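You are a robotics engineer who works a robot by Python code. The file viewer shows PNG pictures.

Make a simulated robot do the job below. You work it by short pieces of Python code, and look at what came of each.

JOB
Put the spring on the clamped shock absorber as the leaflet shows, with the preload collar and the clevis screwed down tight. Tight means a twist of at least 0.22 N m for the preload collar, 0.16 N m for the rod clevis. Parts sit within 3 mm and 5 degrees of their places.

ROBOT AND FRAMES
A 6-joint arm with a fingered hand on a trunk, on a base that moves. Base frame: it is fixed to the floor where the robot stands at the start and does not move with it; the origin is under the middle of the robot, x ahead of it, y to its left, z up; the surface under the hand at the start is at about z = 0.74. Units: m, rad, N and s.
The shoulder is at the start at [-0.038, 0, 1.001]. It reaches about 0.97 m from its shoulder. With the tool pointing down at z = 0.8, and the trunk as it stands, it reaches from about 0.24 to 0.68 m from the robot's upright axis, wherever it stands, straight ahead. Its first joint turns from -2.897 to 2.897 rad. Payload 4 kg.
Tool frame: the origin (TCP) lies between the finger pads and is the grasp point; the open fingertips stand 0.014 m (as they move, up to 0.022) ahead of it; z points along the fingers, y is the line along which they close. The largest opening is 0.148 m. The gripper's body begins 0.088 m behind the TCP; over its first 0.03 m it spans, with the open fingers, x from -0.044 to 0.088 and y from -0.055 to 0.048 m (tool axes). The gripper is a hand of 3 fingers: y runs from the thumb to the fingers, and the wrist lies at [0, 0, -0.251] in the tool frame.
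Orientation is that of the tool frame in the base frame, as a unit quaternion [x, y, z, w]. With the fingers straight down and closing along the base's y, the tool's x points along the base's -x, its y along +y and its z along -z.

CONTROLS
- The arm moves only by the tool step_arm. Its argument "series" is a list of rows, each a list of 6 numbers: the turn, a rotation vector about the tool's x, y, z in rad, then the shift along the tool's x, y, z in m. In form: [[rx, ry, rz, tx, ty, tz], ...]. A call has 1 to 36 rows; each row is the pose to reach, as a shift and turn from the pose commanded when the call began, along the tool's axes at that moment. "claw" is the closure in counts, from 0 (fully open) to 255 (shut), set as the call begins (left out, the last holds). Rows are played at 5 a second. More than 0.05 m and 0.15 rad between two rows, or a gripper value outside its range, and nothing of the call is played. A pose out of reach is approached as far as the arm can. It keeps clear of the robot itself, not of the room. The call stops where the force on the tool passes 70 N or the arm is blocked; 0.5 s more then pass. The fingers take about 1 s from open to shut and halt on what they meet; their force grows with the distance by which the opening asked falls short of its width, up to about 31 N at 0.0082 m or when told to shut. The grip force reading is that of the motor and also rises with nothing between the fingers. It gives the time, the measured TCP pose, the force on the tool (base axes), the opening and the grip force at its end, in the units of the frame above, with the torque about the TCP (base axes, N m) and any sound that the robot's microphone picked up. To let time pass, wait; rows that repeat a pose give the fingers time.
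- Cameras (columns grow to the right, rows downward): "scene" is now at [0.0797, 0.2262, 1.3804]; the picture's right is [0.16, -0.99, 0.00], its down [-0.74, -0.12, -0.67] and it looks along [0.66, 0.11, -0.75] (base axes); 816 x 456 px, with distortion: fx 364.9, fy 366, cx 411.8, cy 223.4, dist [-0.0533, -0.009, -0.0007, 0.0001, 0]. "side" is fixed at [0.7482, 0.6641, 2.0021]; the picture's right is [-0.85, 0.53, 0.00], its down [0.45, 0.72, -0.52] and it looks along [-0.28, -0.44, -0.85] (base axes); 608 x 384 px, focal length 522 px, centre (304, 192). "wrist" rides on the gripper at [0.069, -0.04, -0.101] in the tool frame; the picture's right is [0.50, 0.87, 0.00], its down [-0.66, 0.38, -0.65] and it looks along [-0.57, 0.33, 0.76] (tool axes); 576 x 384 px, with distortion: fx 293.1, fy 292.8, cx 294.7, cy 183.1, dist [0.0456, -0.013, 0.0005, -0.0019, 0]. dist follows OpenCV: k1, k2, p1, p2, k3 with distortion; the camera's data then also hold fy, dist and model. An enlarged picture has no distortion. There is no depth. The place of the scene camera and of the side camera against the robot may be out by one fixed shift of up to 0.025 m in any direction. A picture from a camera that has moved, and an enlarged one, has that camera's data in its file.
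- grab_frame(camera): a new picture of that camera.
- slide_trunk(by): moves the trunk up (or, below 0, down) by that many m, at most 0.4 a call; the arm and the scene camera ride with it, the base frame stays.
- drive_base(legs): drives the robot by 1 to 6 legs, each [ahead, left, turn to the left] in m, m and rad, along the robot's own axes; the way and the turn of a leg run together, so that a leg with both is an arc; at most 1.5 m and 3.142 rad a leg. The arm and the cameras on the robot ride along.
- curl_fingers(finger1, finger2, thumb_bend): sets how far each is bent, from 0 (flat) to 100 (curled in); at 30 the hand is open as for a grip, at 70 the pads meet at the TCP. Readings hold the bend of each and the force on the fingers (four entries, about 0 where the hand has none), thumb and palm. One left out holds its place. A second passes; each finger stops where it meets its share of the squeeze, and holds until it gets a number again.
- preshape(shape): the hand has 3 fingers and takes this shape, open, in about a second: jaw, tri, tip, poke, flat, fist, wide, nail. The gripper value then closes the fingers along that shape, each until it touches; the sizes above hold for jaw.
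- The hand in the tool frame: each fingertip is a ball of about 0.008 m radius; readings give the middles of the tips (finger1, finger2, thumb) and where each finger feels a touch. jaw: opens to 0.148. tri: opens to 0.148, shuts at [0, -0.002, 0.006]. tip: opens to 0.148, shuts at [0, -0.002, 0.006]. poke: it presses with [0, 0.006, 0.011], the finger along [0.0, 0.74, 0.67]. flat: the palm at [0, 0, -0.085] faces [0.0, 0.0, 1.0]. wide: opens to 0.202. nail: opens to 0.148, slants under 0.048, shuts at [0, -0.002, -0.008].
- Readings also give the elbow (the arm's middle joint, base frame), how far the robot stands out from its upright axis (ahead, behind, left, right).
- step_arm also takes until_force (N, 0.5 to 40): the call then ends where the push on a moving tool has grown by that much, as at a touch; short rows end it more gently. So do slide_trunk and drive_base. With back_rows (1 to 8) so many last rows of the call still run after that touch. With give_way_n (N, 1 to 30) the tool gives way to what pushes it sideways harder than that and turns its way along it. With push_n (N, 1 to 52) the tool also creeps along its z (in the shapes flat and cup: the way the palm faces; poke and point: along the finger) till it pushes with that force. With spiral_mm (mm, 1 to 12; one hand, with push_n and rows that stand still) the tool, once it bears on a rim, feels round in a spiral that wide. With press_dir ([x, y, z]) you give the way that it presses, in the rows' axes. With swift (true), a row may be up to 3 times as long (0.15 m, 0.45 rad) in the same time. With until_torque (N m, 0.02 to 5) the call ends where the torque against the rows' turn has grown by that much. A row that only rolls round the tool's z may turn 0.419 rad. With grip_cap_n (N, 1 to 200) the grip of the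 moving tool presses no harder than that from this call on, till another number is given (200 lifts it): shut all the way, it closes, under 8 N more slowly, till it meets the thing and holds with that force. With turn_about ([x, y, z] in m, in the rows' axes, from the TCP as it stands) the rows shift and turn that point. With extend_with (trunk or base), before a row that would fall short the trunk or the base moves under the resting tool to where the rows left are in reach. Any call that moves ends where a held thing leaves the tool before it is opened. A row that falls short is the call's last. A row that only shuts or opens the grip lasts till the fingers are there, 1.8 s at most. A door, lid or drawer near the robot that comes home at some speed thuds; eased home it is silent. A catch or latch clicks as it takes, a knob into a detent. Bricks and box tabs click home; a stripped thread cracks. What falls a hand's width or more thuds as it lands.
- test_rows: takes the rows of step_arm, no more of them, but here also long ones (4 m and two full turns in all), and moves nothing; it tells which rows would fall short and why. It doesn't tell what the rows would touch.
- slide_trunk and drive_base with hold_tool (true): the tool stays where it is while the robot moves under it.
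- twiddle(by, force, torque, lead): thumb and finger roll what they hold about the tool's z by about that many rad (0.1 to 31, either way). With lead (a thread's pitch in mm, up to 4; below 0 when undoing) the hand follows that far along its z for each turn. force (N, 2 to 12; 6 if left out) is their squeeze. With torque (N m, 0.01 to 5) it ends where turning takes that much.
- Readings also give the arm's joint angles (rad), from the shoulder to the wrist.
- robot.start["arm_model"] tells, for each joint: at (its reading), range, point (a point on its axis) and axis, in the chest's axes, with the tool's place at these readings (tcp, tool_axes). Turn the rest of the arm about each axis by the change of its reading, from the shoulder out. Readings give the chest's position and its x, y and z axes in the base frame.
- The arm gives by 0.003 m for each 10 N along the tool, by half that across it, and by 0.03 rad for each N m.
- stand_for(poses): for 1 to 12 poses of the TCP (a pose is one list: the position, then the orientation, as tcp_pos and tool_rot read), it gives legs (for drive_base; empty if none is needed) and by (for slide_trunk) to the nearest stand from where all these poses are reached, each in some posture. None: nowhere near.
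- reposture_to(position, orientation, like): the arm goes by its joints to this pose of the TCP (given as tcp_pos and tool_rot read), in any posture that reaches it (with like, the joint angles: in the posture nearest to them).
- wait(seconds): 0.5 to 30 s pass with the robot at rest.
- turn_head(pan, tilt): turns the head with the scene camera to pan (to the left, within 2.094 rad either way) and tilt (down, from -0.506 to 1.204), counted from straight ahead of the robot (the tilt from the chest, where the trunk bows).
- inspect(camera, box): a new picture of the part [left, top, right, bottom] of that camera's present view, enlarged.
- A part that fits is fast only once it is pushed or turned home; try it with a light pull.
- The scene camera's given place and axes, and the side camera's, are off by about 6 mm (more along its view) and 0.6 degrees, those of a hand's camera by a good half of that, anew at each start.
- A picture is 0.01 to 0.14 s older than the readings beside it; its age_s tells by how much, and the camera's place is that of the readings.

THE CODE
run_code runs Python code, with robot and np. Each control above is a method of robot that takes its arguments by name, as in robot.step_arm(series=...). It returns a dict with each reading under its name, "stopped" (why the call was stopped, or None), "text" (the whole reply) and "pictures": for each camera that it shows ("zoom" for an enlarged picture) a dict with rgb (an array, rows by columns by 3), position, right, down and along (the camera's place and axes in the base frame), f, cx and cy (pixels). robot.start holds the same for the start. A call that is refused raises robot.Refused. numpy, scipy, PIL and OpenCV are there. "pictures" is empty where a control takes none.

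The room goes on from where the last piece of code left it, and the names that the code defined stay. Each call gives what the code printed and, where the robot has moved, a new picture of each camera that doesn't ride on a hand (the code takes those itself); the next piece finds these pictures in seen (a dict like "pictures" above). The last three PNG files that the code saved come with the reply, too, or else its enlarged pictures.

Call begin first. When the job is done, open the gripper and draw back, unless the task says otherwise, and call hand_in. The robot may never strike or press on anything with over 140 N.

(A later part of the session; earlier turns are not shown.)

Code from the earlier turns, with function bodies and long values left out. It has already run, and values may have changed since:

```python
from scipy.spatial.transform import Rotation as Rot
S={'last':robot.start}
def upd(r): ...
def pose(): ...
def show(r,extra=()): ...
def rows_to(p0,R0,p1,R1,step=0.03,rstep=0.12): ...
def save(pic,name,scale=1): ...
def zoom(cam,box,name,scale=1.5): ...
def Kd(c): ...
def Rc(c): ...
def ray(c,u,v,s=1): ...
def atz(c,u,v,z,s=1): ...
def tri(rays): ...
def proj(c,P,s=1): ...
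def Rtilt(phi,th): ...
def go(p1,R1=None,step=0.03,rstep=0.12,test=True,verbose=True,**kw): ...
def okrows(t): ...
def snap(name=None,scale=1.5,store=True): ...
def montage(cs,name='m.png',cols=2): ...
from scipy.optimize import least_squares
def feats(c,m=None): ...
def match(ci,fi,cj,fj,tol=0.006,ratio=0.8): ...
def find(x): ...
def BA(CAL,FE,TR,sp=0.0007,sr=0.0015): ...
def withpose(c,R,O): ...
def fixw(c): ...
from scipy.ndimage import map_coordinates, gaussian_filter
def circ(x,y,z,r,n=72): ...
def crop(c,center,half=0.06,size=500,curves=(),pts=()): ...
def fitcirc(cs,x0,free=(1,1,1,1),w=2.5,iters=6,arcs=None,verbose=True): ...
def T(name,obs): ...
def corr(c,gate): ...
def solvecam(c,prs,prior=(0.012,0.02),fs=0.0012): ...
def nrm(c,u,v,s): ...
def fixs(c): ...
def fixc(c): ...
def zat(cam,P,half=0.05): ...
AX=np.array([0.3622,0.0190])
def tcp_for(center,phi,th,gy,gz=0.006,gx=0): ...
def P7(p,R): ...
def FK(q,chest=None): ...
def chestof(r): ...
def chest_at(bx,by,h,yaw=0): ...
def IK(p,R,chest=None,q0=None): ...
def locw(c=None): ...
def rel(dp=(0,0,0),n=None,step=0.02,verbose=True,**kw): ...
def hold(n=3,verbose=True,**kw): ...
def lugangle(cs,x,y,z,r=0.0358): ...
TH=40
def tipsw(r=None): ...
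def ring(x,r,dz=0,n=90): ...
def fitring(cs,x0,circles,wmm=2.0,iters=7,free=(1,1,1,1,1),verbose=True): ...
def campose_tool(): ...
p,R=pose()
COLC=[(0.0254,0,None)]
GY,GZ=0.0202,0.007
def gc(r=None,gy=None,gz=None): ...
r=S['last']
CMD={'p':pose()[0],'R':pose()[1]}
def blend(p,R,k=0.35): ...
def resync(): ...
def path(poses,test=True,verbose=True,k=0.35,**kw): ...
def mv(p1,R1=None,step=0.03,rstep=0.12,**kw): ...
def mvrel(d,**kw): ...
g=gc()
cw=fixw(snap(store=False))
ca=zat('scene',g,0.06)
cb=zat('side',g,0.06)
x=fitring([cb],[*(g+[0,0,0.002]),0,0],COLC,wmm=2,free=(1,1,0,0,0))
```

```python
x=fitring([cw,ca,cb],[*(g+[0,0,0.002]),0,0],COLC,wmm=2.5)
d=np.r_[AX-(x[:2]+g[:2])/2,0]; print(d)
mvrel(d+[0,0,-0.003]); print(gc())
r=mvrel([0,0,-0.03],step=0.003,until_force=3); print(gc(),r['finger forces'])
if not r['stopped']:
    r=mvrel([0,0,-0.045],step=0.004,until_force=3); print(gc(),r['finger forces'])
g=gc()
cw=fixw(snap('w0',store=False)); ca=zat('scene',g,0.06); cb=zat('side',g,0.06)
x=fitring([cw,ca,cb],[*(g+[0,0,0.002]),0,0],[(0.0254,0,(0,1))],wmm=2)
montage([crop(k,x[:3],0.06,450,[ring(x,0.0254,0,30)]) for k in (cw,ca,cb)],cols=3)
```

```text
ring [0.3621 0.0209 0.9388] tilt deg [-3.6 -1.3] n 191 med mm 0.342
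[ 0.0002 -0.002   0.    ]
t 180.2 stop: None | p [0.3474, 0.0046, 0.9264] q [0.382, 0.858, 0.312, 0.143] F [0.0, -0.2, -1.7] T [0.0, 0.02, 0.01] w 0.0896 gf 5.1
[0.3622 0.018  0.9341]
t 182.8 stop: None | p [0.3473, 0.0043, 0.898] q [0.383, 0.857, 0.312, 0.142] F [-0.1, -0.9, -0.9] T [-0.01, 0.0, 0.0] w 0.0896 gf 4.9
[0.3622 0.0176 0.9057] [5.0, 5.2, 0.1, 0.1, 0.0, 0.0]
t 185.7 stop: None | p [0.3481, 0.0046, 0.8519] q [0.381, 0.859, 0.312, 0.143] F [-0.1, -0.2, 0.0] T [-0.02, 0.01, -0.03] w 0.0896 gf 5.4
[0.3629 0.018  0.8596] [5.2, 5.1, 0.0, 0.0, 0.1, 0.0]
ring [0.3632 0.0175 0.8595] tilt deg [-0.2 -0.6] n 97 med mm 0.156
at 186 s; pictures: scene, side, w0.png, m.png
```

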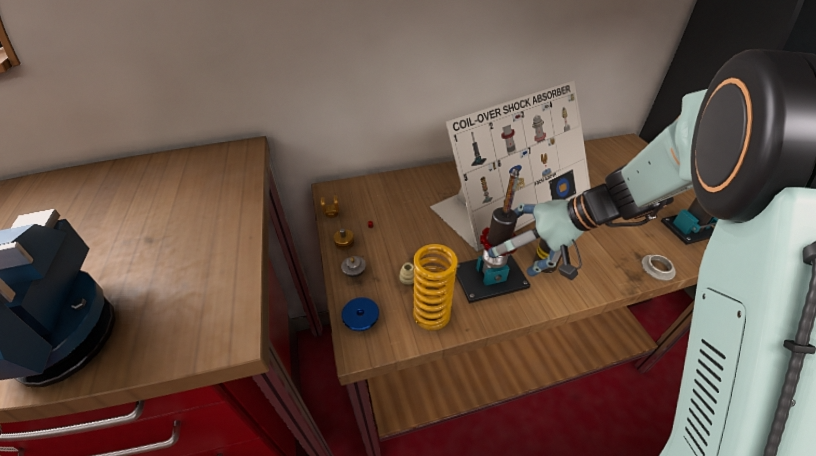

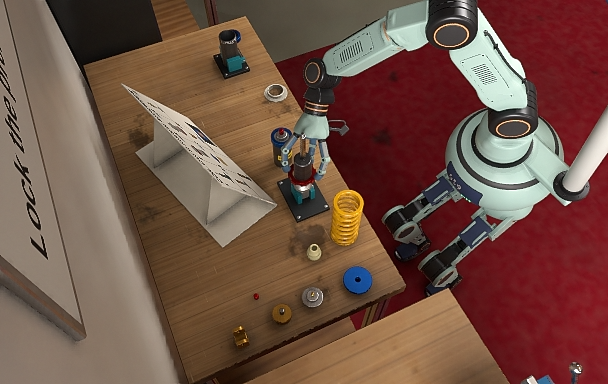

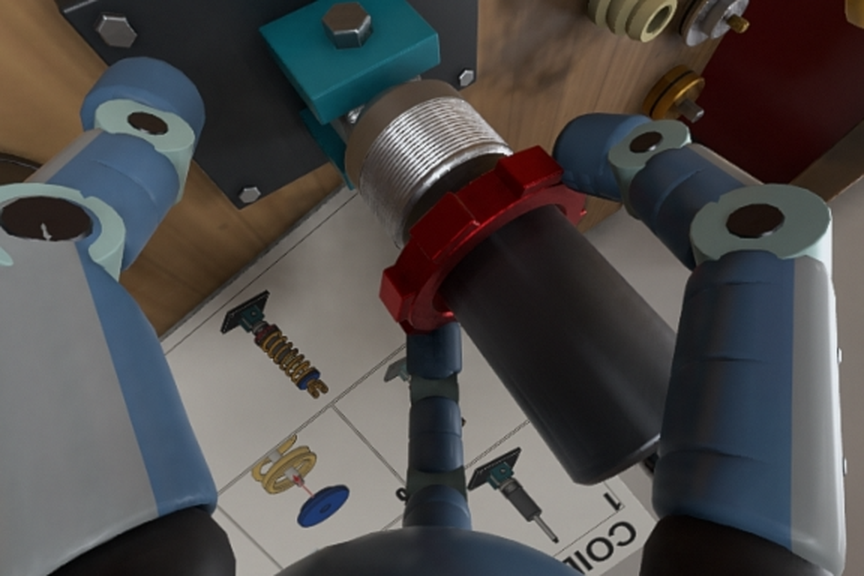

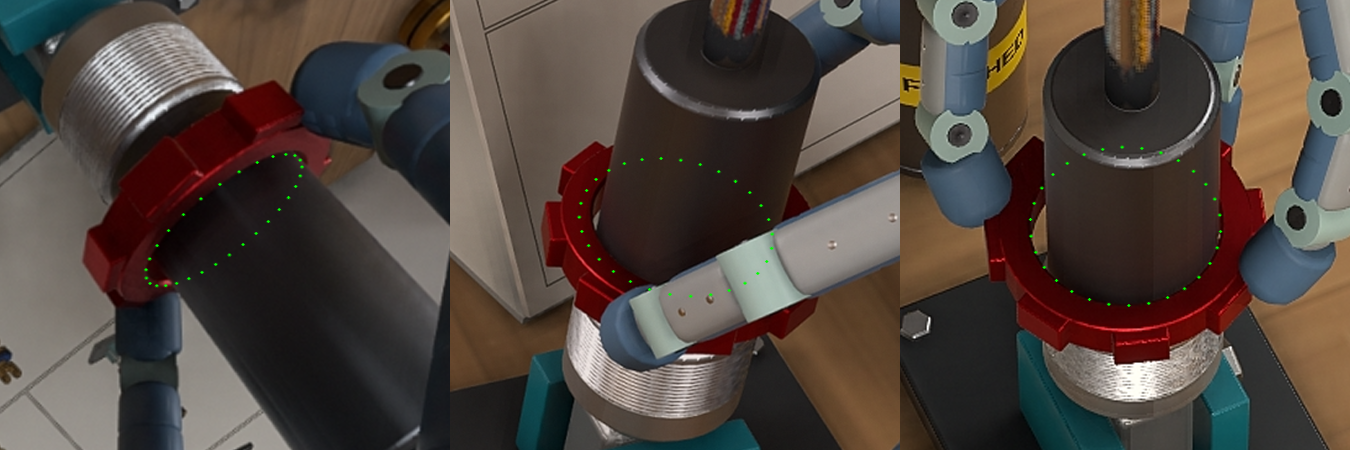

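```python
mvrel([-0.0011,0.0011,-0.005],k=0.1); print(gc())
r=mvrel([0,0,-0.025],step=0.001,until_force=2.5); g=gc(); print(g,r['finger forces'],r['fingertips']); print(r['text'][-400:])
cw=fixw(snap('w0',store=False)); ca=zat('scene',g,0.06); cb=zat('side',g,0.06)
x=fitring([cw,ca,cb],[*(g+[0,0,0.001]),0,0],[(0.0254,0,(0,1))],wmm=2)
montage([crop(k,x[:3],0.06,450,[ring(x,0.0254,0,30)]) for k in (cw,ca,cb)],cols=3)
```

```text
t 186.4 stop: None | p [0.346, 0.0053, 0.8466] q [0.382, 0.858, 0.312, 0.142] F [0.2, -0.7, -0.6] T [0.03, 0.02, -0.01] w 0.0896 gf 5.1
[0.3608 0.0187 0.8543]
t 189.2 stop: stopped in row 12: the force on the tool changed by as much as was asked; the commanded pose now lies on the row's line, as far along as the tool got | p [0.348, 0.0056, 0.837] q [0.383, 0.858, 0.311, 0.142] F [-0.8, -0.1, -2.5] T [-0.03, 0.05, 0.0] w 0.0895 gf 5.2
[0.3629 0.0189 0.8446] [5.0, 5.2, 0.0, 0.1, 0.0, 0.1] [[0.0403, 0.0195, 0.0064], [-0.0401, 0.0202, 0.0075], [0.0001, -0.0759, 0.0058]]
95]
robot x, y, heading: [-0.1196, 0.1935, 0.004]
stands out: [0.523, 0.317, 0.358, 0.354]
chest position: [-0.1853, 0.1967, 0.977]
chest axes: [[0.9783, 0.0043, -0.207], [-0.0044, 1.0, 0.0001], [0.2069, 0.0009, 0.9784]]
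head pan, tilt: [-0.4, 0.752]
stopped in row 12: the force on the tool changed by as much as was asked; the commanded pose now lies on the row's line, as far along as the tool got
ring [0.3622 0.0191 0.8447] tilt deg [-0.3 -0.4] n 91 med mm 0.123
at 189 s; pictures: scene, side, w0.png, m.png
```

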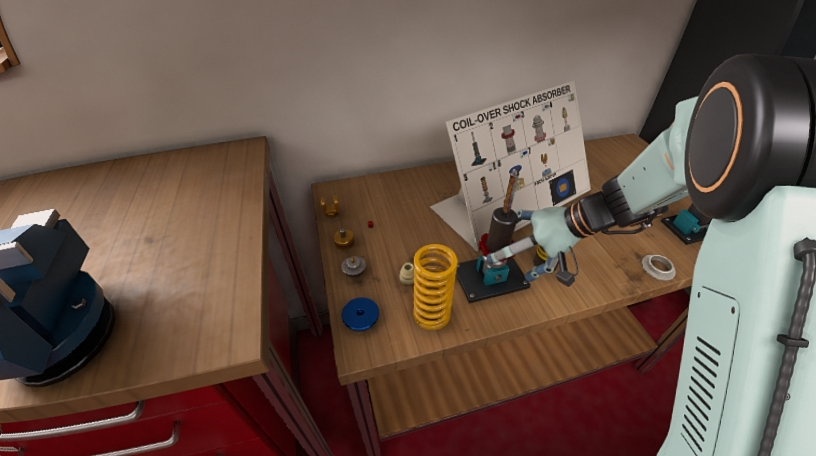

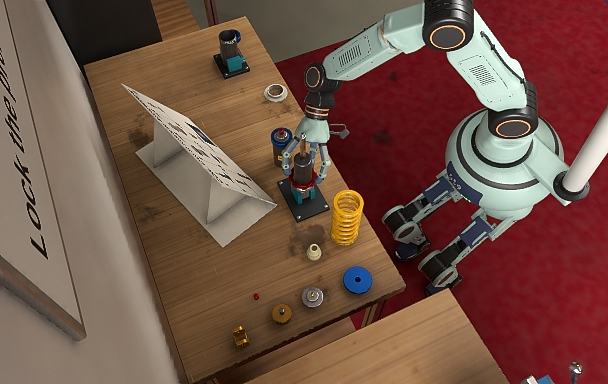

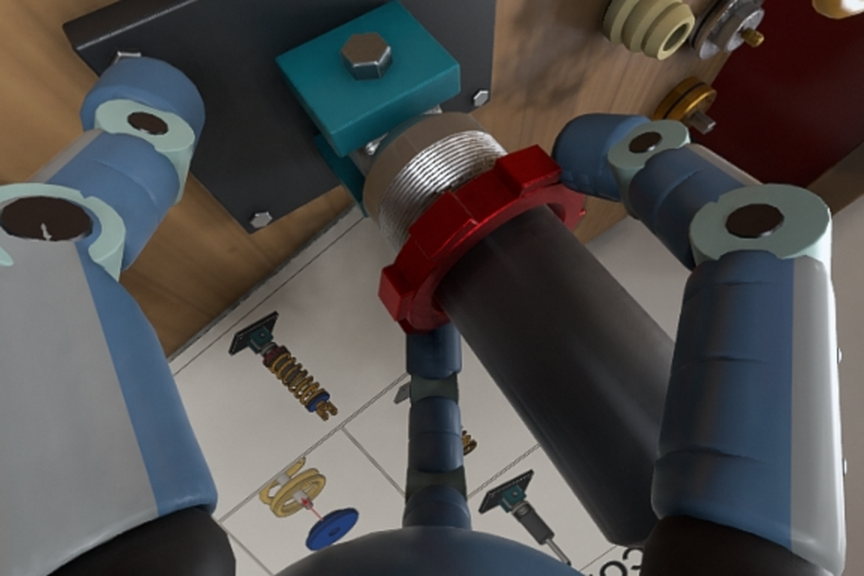

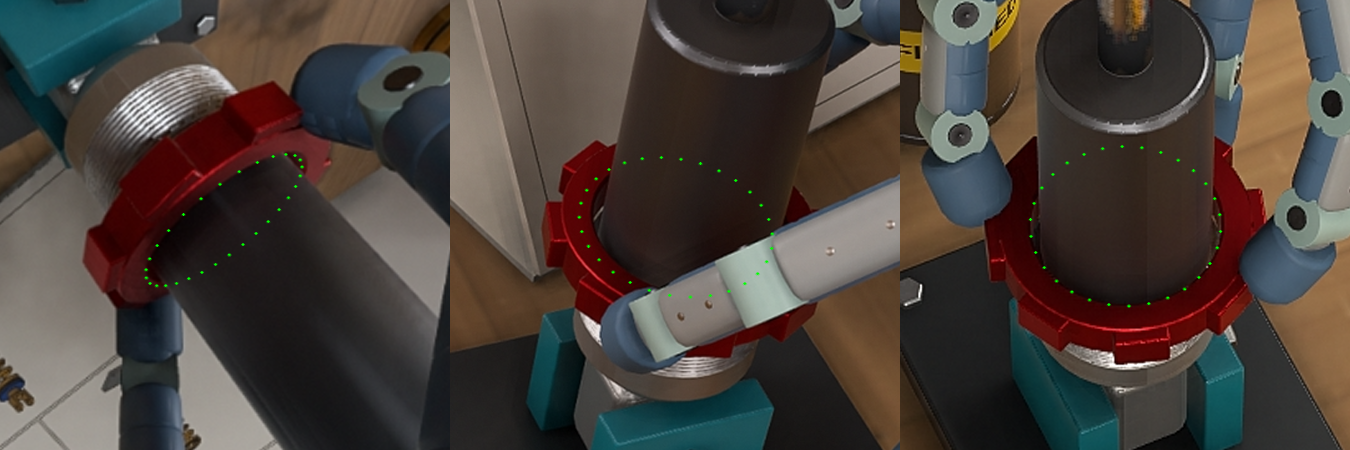

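```python
def taxis(r=None):
    r=r or S['last']; F_=np.array(r.get('mean force',r['ft_force'])); rr=np.array(r['tcp_pos'])[:2]-AX
    return round(r['ft_torque'][2]+rr[0]*F_[1]-rr[1]*F_[0],3)
def phi_of(R):
    y=R.apply([0,1,0]); return np.degrees(np.arctan2(y[1],y[0]))
def arc(dphi,dz=0,dstep=4,cen=None,**kw):
    p0,R0=CMD['p'].copy(),CMD['R']; c0=np.r_[AX if cen is None else cen,0]
    n=max(1,int(np.ceil(abs(dphi)/dstep))); ps=[]
    for i in range(1,n+1):
        Q=Rot.from_euler('z',dphi*i/n,degrees=True); ps.append((c0+Q.apply(p0-c0)+[0,0,dz*i/n],Q*R0))
    return path(ps,**kw)
r=upd(robot.wait(seconds=1)); show(r,['mean force','finger forces','fingertips'])
CMD['p'],CMD['R']=tcp_for([*AX,0.8445],42,TH,GY,GZ)
for k in range(3):
    r=arc(-15,dz=-0.0003,dstep=3,k=0.0,until_torque=0.25); print('phi',phi_of(pose()[1]).round(1),'Tax',taxis(),gc(),r['finger forces'],r['fingertips'],r['joint angles'],[k for k in r if 'sound' in k or 'heard' in k])
    if r['stopped']: break
g=gc()
cw=fixw(snap('w0',store=False)); ca=zat('scene',g,0.06); cb=zat('side',g,0.06)
x=fitring([cw,ca,cb],[*(g+[0,0,0.001]),0,0],[(0.0254,0,(0,1))],wmm=2)
montage([crop(k,x[:3],0.06,450,[ring(x,0.0254,0,30)]) for k in (cw,ca,cb)],cols=3)
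```

```text
t 190.2 stop: None | p [0.3481, 0.0056, 0.8371] q [0.383, 0.858, 0.311, 0.142] F [-0.1, -0.1, -2.7] T [-0.05, 0.04, 0.0] w 0.0895 gf 5.6
   mean force [-0.04, 0.0, -1.94]
   finger forces [4.9, 5.3, 0.0, 0.1, 0.0, 0.0]
   fingertips [[0.0403, 0.0195, 0.0064], [-0.0399, 0.0195, 0.0062], [0.0001, -0.0759, 0.0058]]
t 191.7 stop: None | p [0.3436, 0.0094, 0.8364] q [0.492, 0.801, 0.291, 0.179] F [2.8, -0.5, 1.1] T [0.01, -0.03, 0.04] w 0.0895 gf 5.2
phi 26.9 Tax 0.076 [0.3614 0.0184 0.844 ] [4.6, 6.5, 0.0, 0.1, 0.0, 0.0] [[0.0394, 0.0197, 0.007], [-0.04, 0.0208, 0.0076], [0.0001, -0.0759, 0.0058]] [0.663, 0.316, 0.0, 2.03, 1.309, 0.766, -2.162] []
t 193.2 stop: None | p [0.3421, 0.0141, 0.8369] q [0.591, 0.731, 0.267, 0.214] F [1.6, 0.0, -0.6] T [0.0, 0.03, 0.02] w 0.0888 gf 5.9
phi 12.0 Tax 0.028 [0.3616 0.0183 0.8445] [4.6, 6.5, 0.2, 0.0, 0.0, 0.1] [[0.0394, 0.0197, 0.007], [-0.04, 0.0208, 0.0076], [0.0001, -0.0759, 0.0058]] [0.599, 0.239, 0.0, 2.159, 1.562, 0.579, -2.155] []
t 194.5 stop: None | p [0.3416, 0.0203, 0.8369] q [0.682, 0.647, 0.234, 0.248] F [1.3, -0.1, 1.4] T [0.02, 0.0, 0.03] w 0.0895 gf 5.9
phi -3.0 Tax 0.03 [0.3616 0.0192 0.8445] [4.9, 6.4, 0.0, 0.0, 0.0, 0.0] [[0.0394, 0.0197, 0.007], [-0.04, 0.0208, 0.0076], [0.0001, -0.0759, 0.0058]] [0.492, 0.18, 0.0, 2.248, 1.944, 0.372, -2.241] []
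ring [0.3621 0.0193 0.8438] tilt deg [ 3.1 -0.1] n 99 med mm 0.141
at 194 s; pictures: scene, side, w0.png, m.png
```

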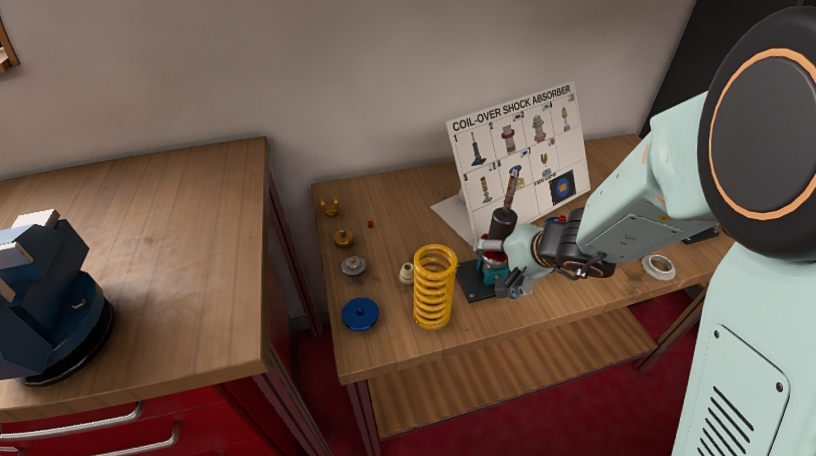

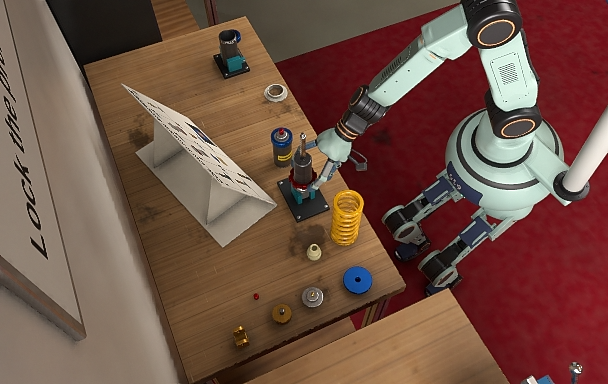

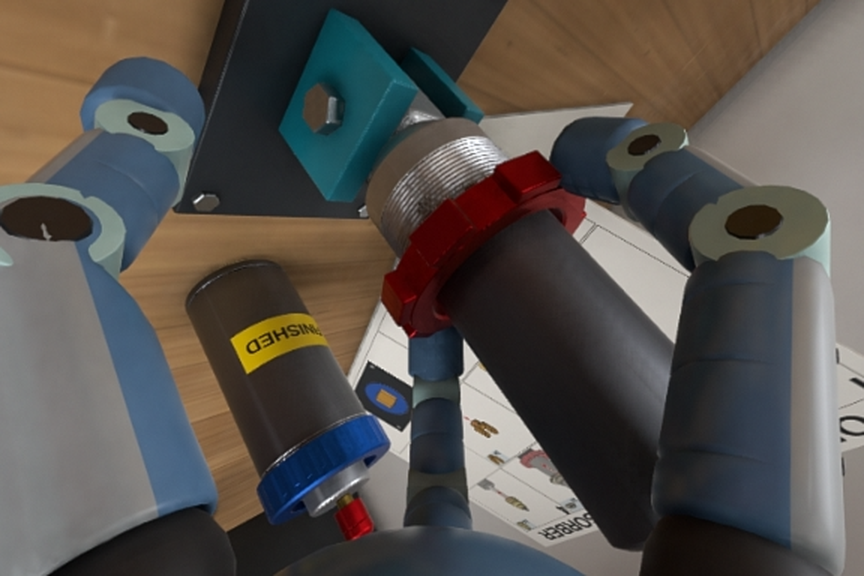

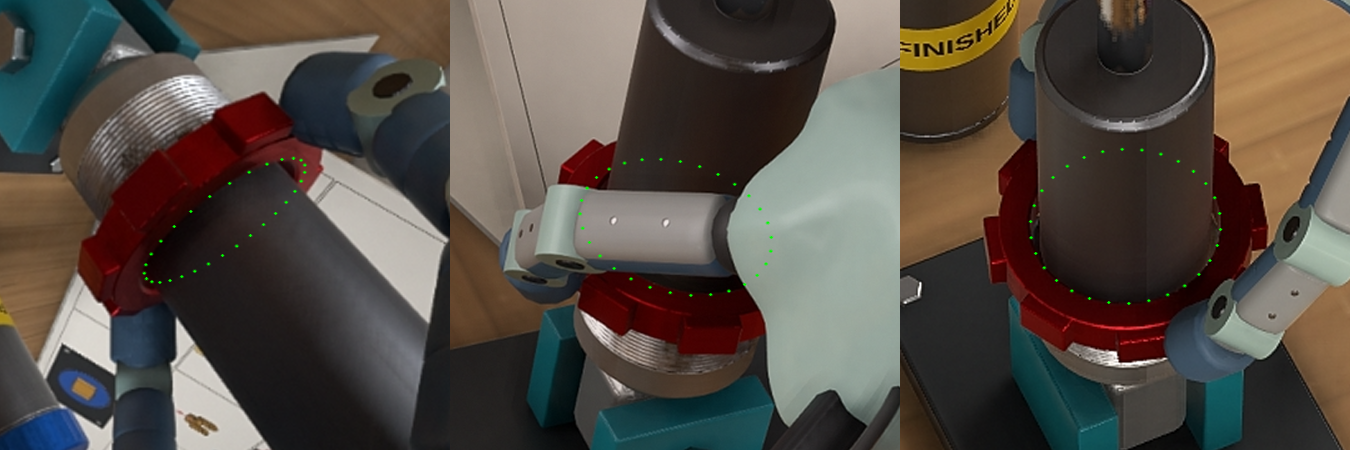

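```python
GY,GZ=0.0228,0.0062
def extra(r):
    base={'stopped','text','time_s','tcp_pos','tool_rot','ft_force','ft_torque','grip_width','grasp_force','shape','bend','finger forces','fingertips','joint angles','elbow','trunk travel left (down, up)','robot x, y, heading','stands out','chest position','chest axes','head pan, tilt','pictures','touch','mean force',"joints allow a turn about the tool's z of"}
    return {k:v for k,v in r.items() if k not in base}
def arcto(phi1,z1,dstep=5,**kw):
    R0=CMD['R']; ph0=phi_of(R0); g0=CMD['p']+R0.apply([0,GY,GZ]); g1=np.r_[AX,z1]
    n=max(1,int(np.ceil(abs(phi1-ph0)/dstep)))
    return path([tcp_for(g0+(g1-g0)*min(1,2*i/n)*np.array([1,1,0])+(g1-g0)*i/n*np.array([0,0,1]),ph0+(phi1-ph0)*i/n,TH,GY,GZ) for i in range(1,n+1)],**kw)
def colz(z0):
    g=np.r_[AX,z0]; cb=zat('side',g,0.06); ca=zat('scene',g,0.06)
    return fitring([cb,ca],[*g,0,0],[(0.0254,0,(0.2,1))],wmm=1.5,free=(0,0,1,0,0),verbose=False)[2],ca,cb
r=upd(robot.curl_fingers(finger1=43,finger2=43)); show(r,['fingertips','finger forces'])
arcto(42,0.8415,k=0.3); print(gc())
zc,ca,cb=colz(0.844); print('collar top',zc)
cw=fixw(snap(store=False))
r=upd(robot.curl_fingers(finger1=58,finger2=58)); show(r,['fingertips','finger forces','touch'])
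r=arcto(-3,0.8413,dstep=3,k=0,until_torque=0.25); print('Tax',taxis(),gc(),r['finger forces'],r['fingertips'],extra(r))
cw2=fixw(snap(store=False))
montage([crop(k,[*AX,0.843],0.06,450,[circ(*AX,zc,0.0254,30)]) for k in (cw,cw2,ca,cb)],cols=2)
```

```text
t 195.6 stop: None | p [0.3415, 0.0203, 0.8369] q [0.682, 0.647, 0.234, 0.248] F [-0.6, 0.2, 0.5] T [0.0, 0.03, -0.02] w 0.0996 gf 0.1
   fingertips [[0.05, 0.0292, 0.006], [-0.0507, 0.0288, 0.0059], [-0.0004, -0.0741, 0.0058]]
   finger forces [0.0, 0.1, 0.0, 0.0, 0.0, 0.0]
t 197.9 stop: None | p [0.3452, 0.0044, 0.8322] q [0.38, 0.859, 0.313, 0.14] F [0.1, 0.1, 0.6] T [0.04, 0.03, 0.0] w 0.0995 gf 0.0
[0.3611 0.0188 0.8421]
collar top 0.8443793727881803
t 198.9 stop: None | p [0.3454, 0.0054, 0.8322] q [0.379, 0.859, 0.313, 0.141] F [1.9, 0.5, 3.7] T [0.03, -0.06, 0.04] w 0.0894 gf 6.3
   fingertips [[0.0391, 0.0207, 0.0072], [-0.0403, 0.0218, 0.0077], [-0.0005, -0.0761, 0.0055]]
   finger forces [6.0, 6.3, 0.0, 0.0, 0.0, 0.0]
   touch [[0.0327, 0.0214, 0.007], [-0.0347, 0.0223, 0.0063], None]
t 202.5 stop: None | p [0.341, 0.0202, 0.8332] q [0.68, 0.648, 0.234, 0.25] F [1.9, -0.5, 1.5] T [0.01, 0.0, -0.02] w 0.0893 gf 6.6
Tax -0.012 [0.3624 0.0192 0.8431] [5.7, 7.6, 0.0, 0.0, 0.1, 0.0] [[0.0391, 0.0207, 0.0072], [-0.0392, 0.0212, 0.007], [-0.0005, -0.0761, 0.0055]] {}
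at 202 s; pictures: scene, side, m.png
```

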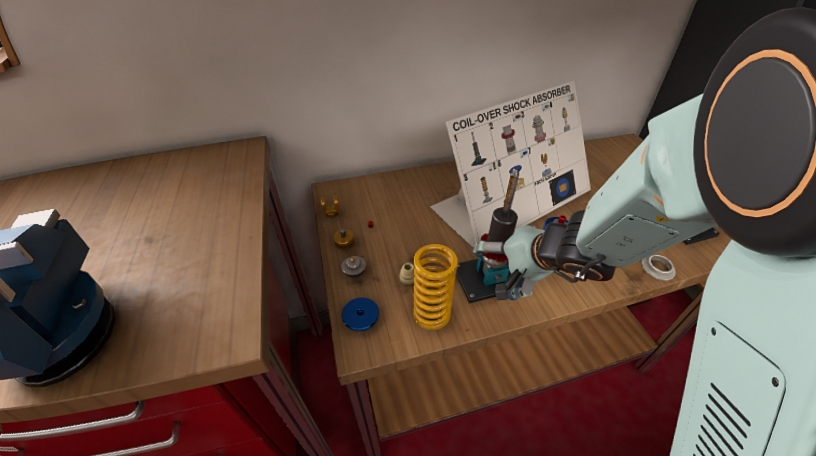

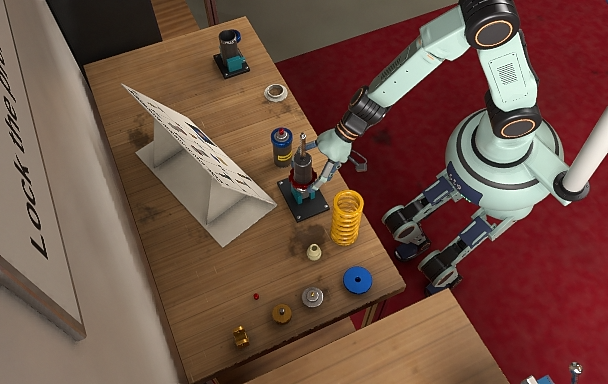

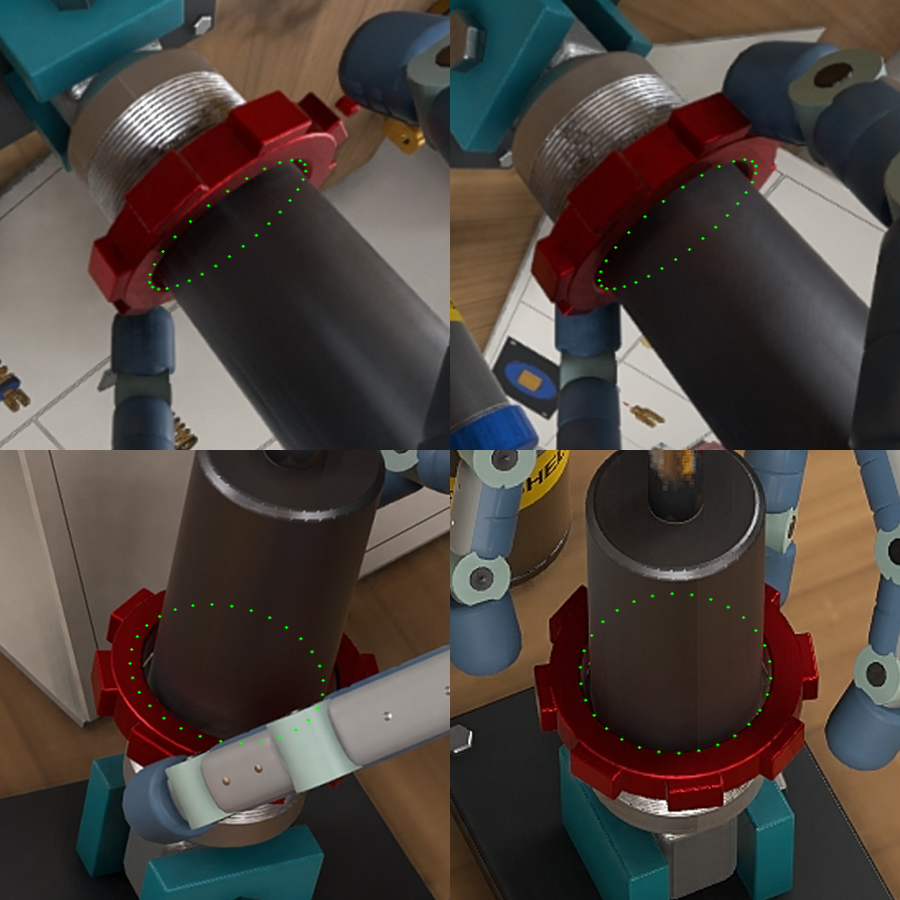

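```python
NST=2; ZC=0.8443; LOG=[]
def colz_side(z0):
    cb=fixs(robot.inspect(camera='side',box=[270,155,335,219])['pictures']['zoom'])
    return fitring([cb],[*AX,z0,0,0],[(0.0254,0,(0.3,1))],wmm=1.2,free=(0,0,1,0,0),verbose=False)[2],cb
def stroke(tq=0.2):
    global NST,ZC
    r=upd(robot.curl_fingers(finger1=43,finger2=43))
    arcto(42,ZC-0.0025,dstep=6,k=0.3,verbose=False)
    ZC,cb=colz_side(ZC); LOG.append(cb)
    r=upd(robot.curl_fingers(finger1=58,finger2=58)); f0=r['fingertips'][:2]
    r=arcto(-3,ZC-0.0027,dstep=3.5,k=0,until_torque=tq,verbose=False); NST+=1
    print(NST,'z',round(ZC,5),'grip x',f0[0][0],f0[1][0],'| phi',phi_of(pose()[1]).round(1),'Tax',taxis(),'F',r['ft_force'],r['finger forces'][:2],r['fingertips'][:2],r['stopped'],extra(r))
    return r
for i in range(8):
    r=stroke()
    if r['stopped'] or taxis()>0.15: break
montage([crop(k,[*AX,0.843],0.05,400) for k in (LOG[0],LOG[len(LOG)//2],LOG[-1])],cols=3)
```

```text
3 z 0.84422 grip x 0.0402 -0.0392 | phi -3.1 Tax -0.0 F [2.9, -0.1, 3.6] [5.7, 7.3] [[0.0389, 0.0208, 0.0073], [-0.0392, 0.0213, 0.007]] None {}
4 z 0.84397 grip x 0.0386 -0.041 | phi -2.8 Tax 0.058 F [1.9, -0.5, 3.0] [5.5, 6.6] [[0.0386, 0.0205, 0.0073], [-0.0416, 0.022, 0.007]] None {}
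5 z 0.84377 grip x 0.0392 -0.0411 | phi -2.9 Tax 0.042 F [1.1, -0.1, 3.6] [6.9, 7.2] [[0.0386, 0.0199, 0.008], [-0.0411, 0.0222, 0.0075]] None {}
6 z 0.84353 grip x 0.0392 -0.0398 | phi -3.1 Tax 0.003 F [2.9, 0.0, 2.8] [6.4, 7.5] [[0.0392, 0.021, 0.0059], [-0.0398, 0.0223, 0.007]] None {}
7 z 0.8434 grip x 0.0387 -0.0395 | phi -3.0 Tax 0.042 F [3.4, -0.7, 3.3] [7.1, 8.0] [[0.0391, 0.0215, 0.007], [-0.0395, 0.0225, 0.0067]] None {}
8 z 0.84322 grip x 0.039 -0.041 | phi -3.1 Tax 0.061 F [3.1, -0.6, 2.9] [6.0, 6.6] [[0.039, 0.021, 0.0068], [-0.0396, 0.022, 0.0072]] None {}
9 z 0.84306 grip x 0.0401 -0.0395 | phi -2.5 Tax 0.062 F [1.5, -1.7, 2.7] [6.9, 8.5] [[0.0382, 0.0198, 0.0056], [-0.0411, 0.0215, 0.0074]] None {}
10 z 0.84274 grip x 0.0379 -0.041 | phi -2.9 Tax 0.069 F [2.0, -1.4, 3.9] [7.5, 7.6] [[0.0394, 0.0207, 0.0067], [-0.0401, 0.0215, 0.0071]] None {}
at 260 s; pictures: scene, side, m.png
```

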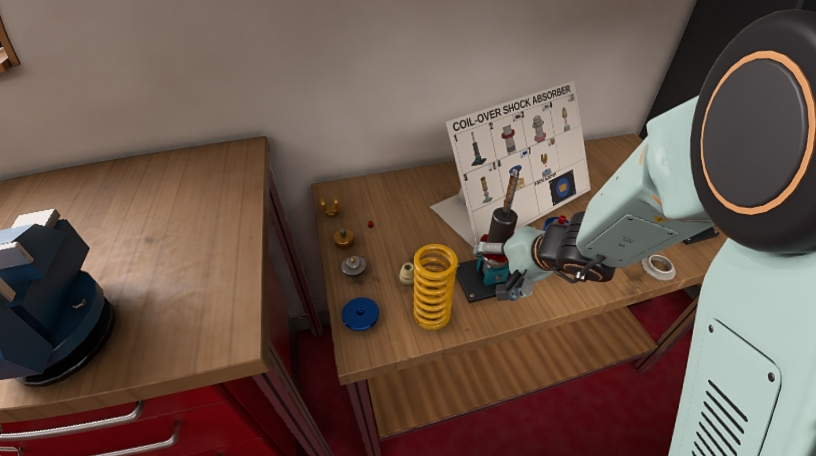

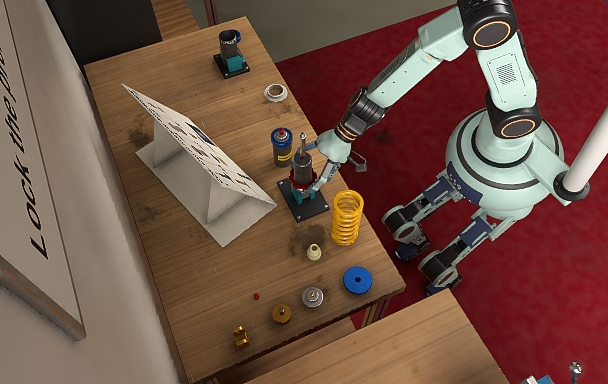

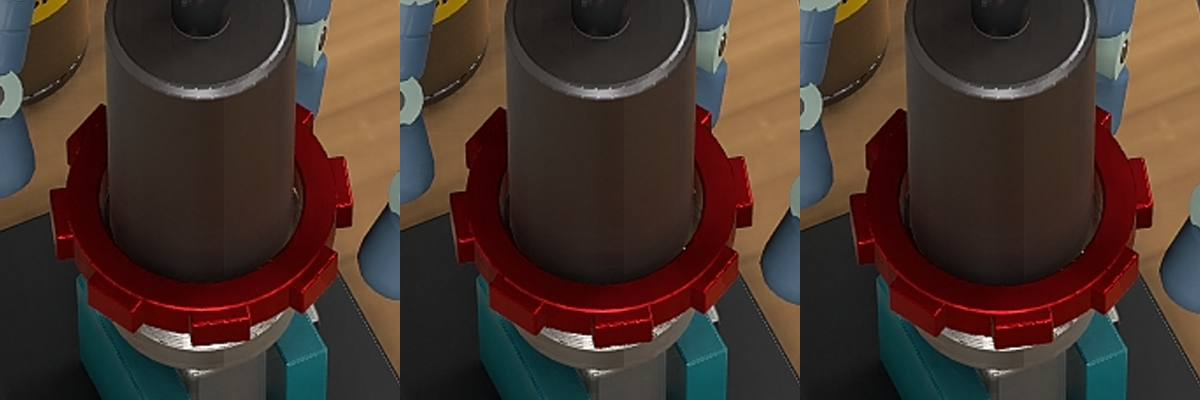

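```python
for i in range(12):
    r=stroke()
    if r['stopped'] or taxis()>0.14: break
montage([crop(k,[*AX,0.843],0.05,400) for k in (LOG[-3],LOG[-2],LOG[-1])],cols=3)
```

```text
11 z 0.84267 grip x 0.0392 -0.0401 | phi -3.2 Tax 0.039 F [0.8, 0.0, 2.9] [7.5, 6.8] [[0.0389, 0.0209, 0.0057], [-0.0401, 0.0208, 0.0076]] None {}
12 z 0.84251 grip x 0.0396 -0.04 | phi -3.0 Tax 0.041 F [-0.4, -0.5, 3.1] [6.4, 6.9] [[0.0396, 0.0207, 0.0067], [-0.04, 0.0209, 0.0064]] None {}
13 z 0.84226 grip x 0.0393 -0.0403 | phi -2.8 Tax 0.054 F [1.8, -1.3, 2.1] [7.3, 8.0] [[0.0393, 0.0204, 0.0068], [-0.0405, 0.0215, 0.0074]] None {}
14 z 0.84205 grip x 0.0408 -0.0401 | phi -2.9 Tax 0.051 F [1.1, -0.1, 3.5] [6.0, 7.2] [[0.0393, 0.0205, 0.0071], [-0.0398, 0.0221, 0.0073]] None {}
15 z 0.84189 grip x 0.0395 -0.0405 | phi -2.8 Tax 0.079 F [1.8, -2.3, 2.0] [6.1, 7.8] [[0.0395, 0.0211, 0.0077], [-0.0404, 0.0218, 0.0053]] None {}
16 z 0.84176 grip x 0.0391 -0.0403 | phi -3.2 Tax 0.025 F [2.5, 1.1, 0.7] [6.5, 7.3] [[0.0387, 0.0198, 0.0061], [-0.0403, 0.0223, 0.007]] None {}
17 z 0.84165 grip x 0.0394 -0.0405 | phi -3.0 Tax 0.1 F [1.5, -0.2, 2.9] [6.7, 7.1] [[0.0385, 0.0197, 0.0059], [-0.0405, 0.022, 0.0062]] None {}
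18 z 0.84137 grip x 0.0386 -0.0402 | phi -3.3 Tax 0.008 F [2.3, 0.8, 2.2] [6.9, 7.5] [[0.039, 0.0199, 0.006], [-0.0406, 0.0217, 0.0071]] None {}
19 z 0.84116 grip x 0.0396 -0.0398 | phi -2.9 Tax 0.008 F [0.8, 2.9, 3.3] [9.0, 5.9] [[0.0387, 0.0199, 0.0059], [-0.04, 0.0209, 0.0066]] None {}
20 z 0.84102 grip x 0.0397 -0.0404 | phi -3.0 Tax 0.047 F [1.6, -2.0, 0.3] [6.2, 7.9] [[0.039, 0.0197, 0.0069], [-0.0416, 0.0203, 0.0073]] None {}
21 z 0.84086 grip x 0.039 -0.0403 | phi -2.9 Tax 0.034 F [1.3, -0.8, 1.9] [6.7, 6.5] [[0.039, 0.0203, 0.0059], [-0.0407, 0.0214, 0.0076]] None {}
22 z 0.84064 grip x 0.039 -0.0402 | phi -3.3 Tax 0.053 F [2.0, -0.4, 2.7] [6.9, 6.9] [[0.0379, 0.0195, 0.0067], [-0.0408, 0.0208, 0.0064]] None {}
at 346 s; pictures: scene, side, m.png
```

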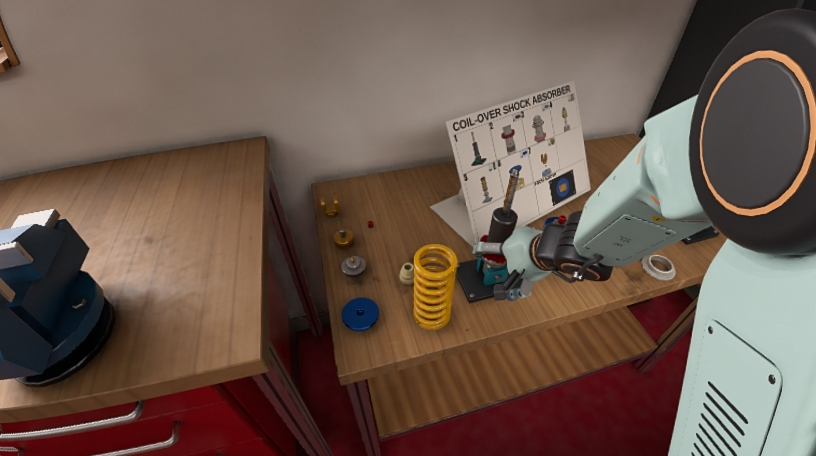

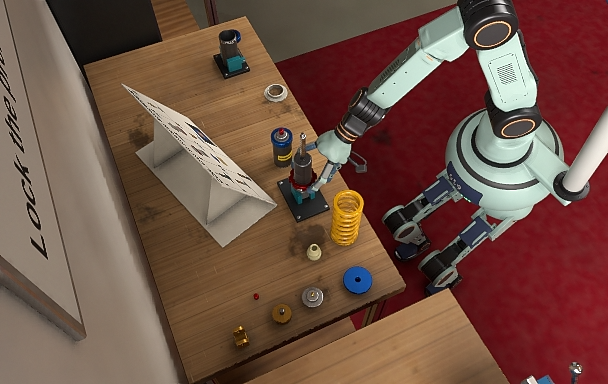

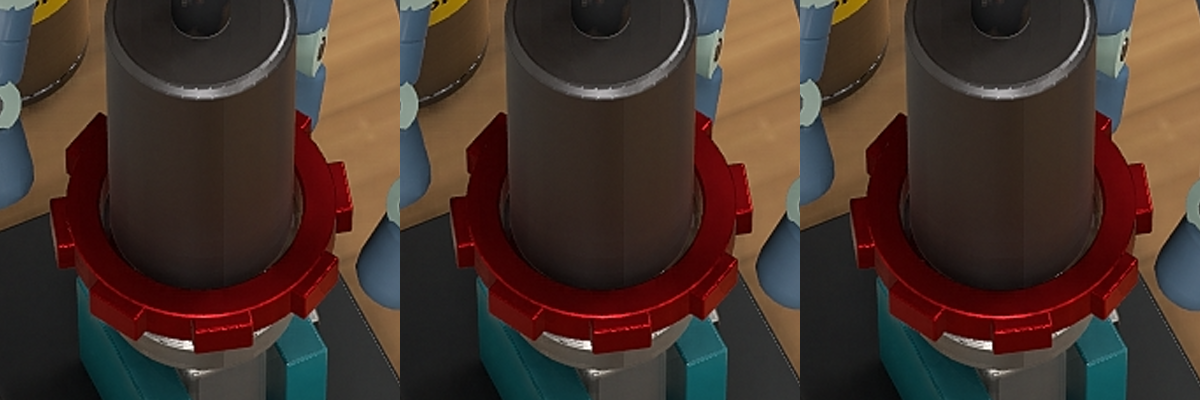

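```python
for i in range(12):
    r=stroke()
    if r['stopped'] or taxis()>0.14: break
montage([crop(k,[*AX,0.843],0.05,400) for k in (LOG[-3],LOG[-2],LOG[-1])],cols=3)
```

```text
23 z 0.84042 grip x 0.0385 -0.041 | phi -3.1 Tax 0.105 F [1.5, 0.7, 3.0] [7.8, 6.1] [[0.0385, 0.0201, 0.0062], [-0.0394, 0.022, 0.0071]] None {}
24 z 0.8403 grip x 0.0389 -0.0407 | phi -3.5 Tax 0.061 F [-0.5, -1.9, 3.5] [6.8, 7.2] [[0.0376, 0.0202, 0.0062], [-0.041, 0.0219, 0.0067]] None {}
25 z 0.84019 grip x 0.0402 -0.0394 | phi -3.3 Tax 0.072 F [2.1, -1.3, 3.2] [7.2, 7.8] [[0.0379, 0.0202, 0.0066], [-0.0411, 0.0209, 0.0067]] None {}
26 z 0.84003 grip x 0.0399 -0.0398 | phi -3.0 Tax 0.058 F [2.3, 0.8, 0.1] [8.4, 6.7] [[0.0384, 0.018, 0.0057], [-0.0405, 0.0208, 0.007]] None {}
27 z 0.83992 grip x 0.0397 -0.0384 | phi -3.0 Tax 0.023 F [1.5, -2.1, 1.9] [6.6, 8.7] [[0.0391, 0.0208, 0.0067], [-0.0393, 0.021, 0.007]] None {}
28 z 0.83971 grip x 0.0387 -0.0394 | phi -3.3 Tax 0.027 F [1.4, -1.4, 2.7] [6.9, 8.3] [[0.0378, 0.02, 0.0061], [-0.0409, 0.0213, 0.0073]] None {}
29 z 0.83954 grip x 0.0386 -0.04 | phi -2.9 Tax 0.035 F [2.6, 1.1, 1.1] [8.2, 6.5] [[0.0386, 0.0194, 0.0068], [-0.04, 0.0224, 0.007]] None {}
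30 z 0.83935 grip x 0.0392 -0.0409 | phi -2.9 Tax 0.04 F [1.3, 0.8, 2.3] [7.1, 6.9] [[0.0383, 0.0185, 0.0064], [-0.0406, 0.021, 0.0075]] None {}
31 z 0.8393 grip x 0.0389 -0.0402 | phi -2.8 Tax 0.022 F [2.9, 0.0, 2.3] [5.4, 6.7] [[0.0391, 0.0212, 0.0069], [-0.0415, 0.0221, 0.0077]] None {}
32 z 0.83898 grip x 0.0391 -0.0403 | phi -2.9 Tax -0.014 F [1.5, -0.4, 3.2] [6.0, 7.1] [[0.0391, 0.0212, 0.0071], [-0.0404, 0.0213, 0.0072]] None {}
33 z 0.83876 grip x 0.0391 -0.0395 | phi -3.1 Tax 0.058 F [2.9, -0.1, 1.4] [6.7, 7.1] [[0.0392, 0.0199, 0.0065], [-0.0396, 0.022, 0.0062]] None {}
34 z 0.83863 grip x 0.0386 -0.0412 | phi -2.9 Tax 0.008 F [1.5, -0.4, 3.3] [6.1, 6.7] [[0.0381, 0.0202, 0.0077], [-0.0412, 0.0218, 0.0071]] None {}
at 433 s; pictures: scene, side, m.png
```

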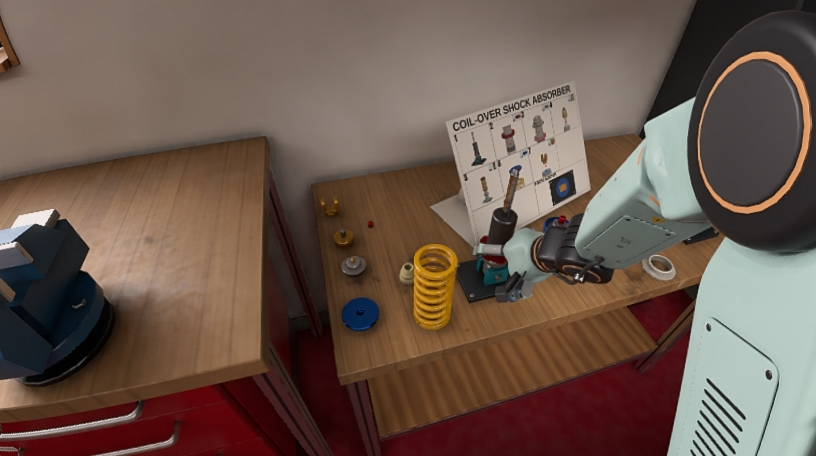

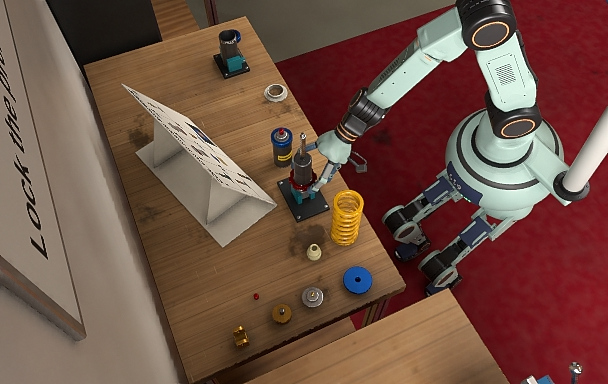

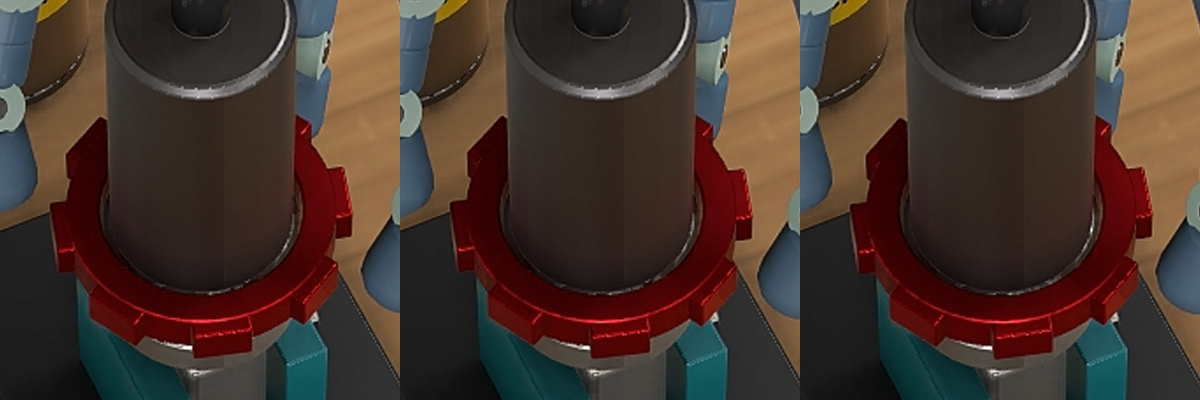

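```python
r=upd(robot.curl_fingers(finger1=43,finger2=43,thumb_bend=43)); print(tipsw())
for i in range(12):
    r=stroke()
    if r['stopped'] or taxis()>0.14: break
montage([crop(k,[*AX,0.843],0.05,400) for k in (LOG[-3],LOG[-2],LOG[-1])],cols=3)
snap('w0',store=False);
```

```text
[[ 0.3681  0.069   0.8401]
 [ 0.364  -0.0304  0.8398]
 [ 0.2997  0.0237  0.7844]]
35 z 0.83848 grip x 0.0383 -0.0394 | phi -3.2 Tax 0.053 F [-0.8, -2.0, 3.5] [6.0, 7.4] [[0.0388, 0.0206, 0.0066], [-0.0413, 0.0221, 0.0062]] None {}
36 z 0.83846 grip x 0.0391 -0.0399 | phi -3.0 Tax 0.078 F [0.9, -1.3, 3.0] [5.9, 7.0] [[0.0391, 0.021, 0.0072], [-0.0406, 0.0225, 0.0061]] None {}
37 z 0.83825 grip x 0.04 -0.0402 | phi -2.9 Tax 0.096 F [0.2, -2.2, 2.2] [5.5, 7.4] [[0.0391, 0.0213, 0.0067], [-0.041, 0.022, 0.0068]] None {}
38 z 0.83807 grip x 0.0383 -0.0415 | phi -3.3 Tax 0.028 F [0.0, -0.8, 3.1] [6.4, 6.7] [[0.0388, 0.0201, 0.0069], [-0.0411, 0.0237, 0.0069]] None {}
39 z 0.83788 grip x 0.0392 -0.0411 | phi -3.2 Tax 0.03 F [1.4, -0.6, 0.6] [6.9, 7.4] [[0.0374, 0.0194, 0.0063], [-0.0412, 0.0202, 0.0065]] None {}
40 z 0.83777 grip x 0.0392 -0.0406 | phi 13.8 Tax 0.068 F [2.0, 1.9, -0.4] [7.7, 6.1] [[0.038, 0.0198, 0.0058], [-0.0406, 0.0223, 0.007]] stopped in row 9: the torque grew by the amount asked; the commanded pose is now the measured one {'stopped in row 9': 'the torque grew by the amount asked; the commanded pose is now the measured one'}
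at 476 s; pictures: scene, side, m.png, w0.png
```

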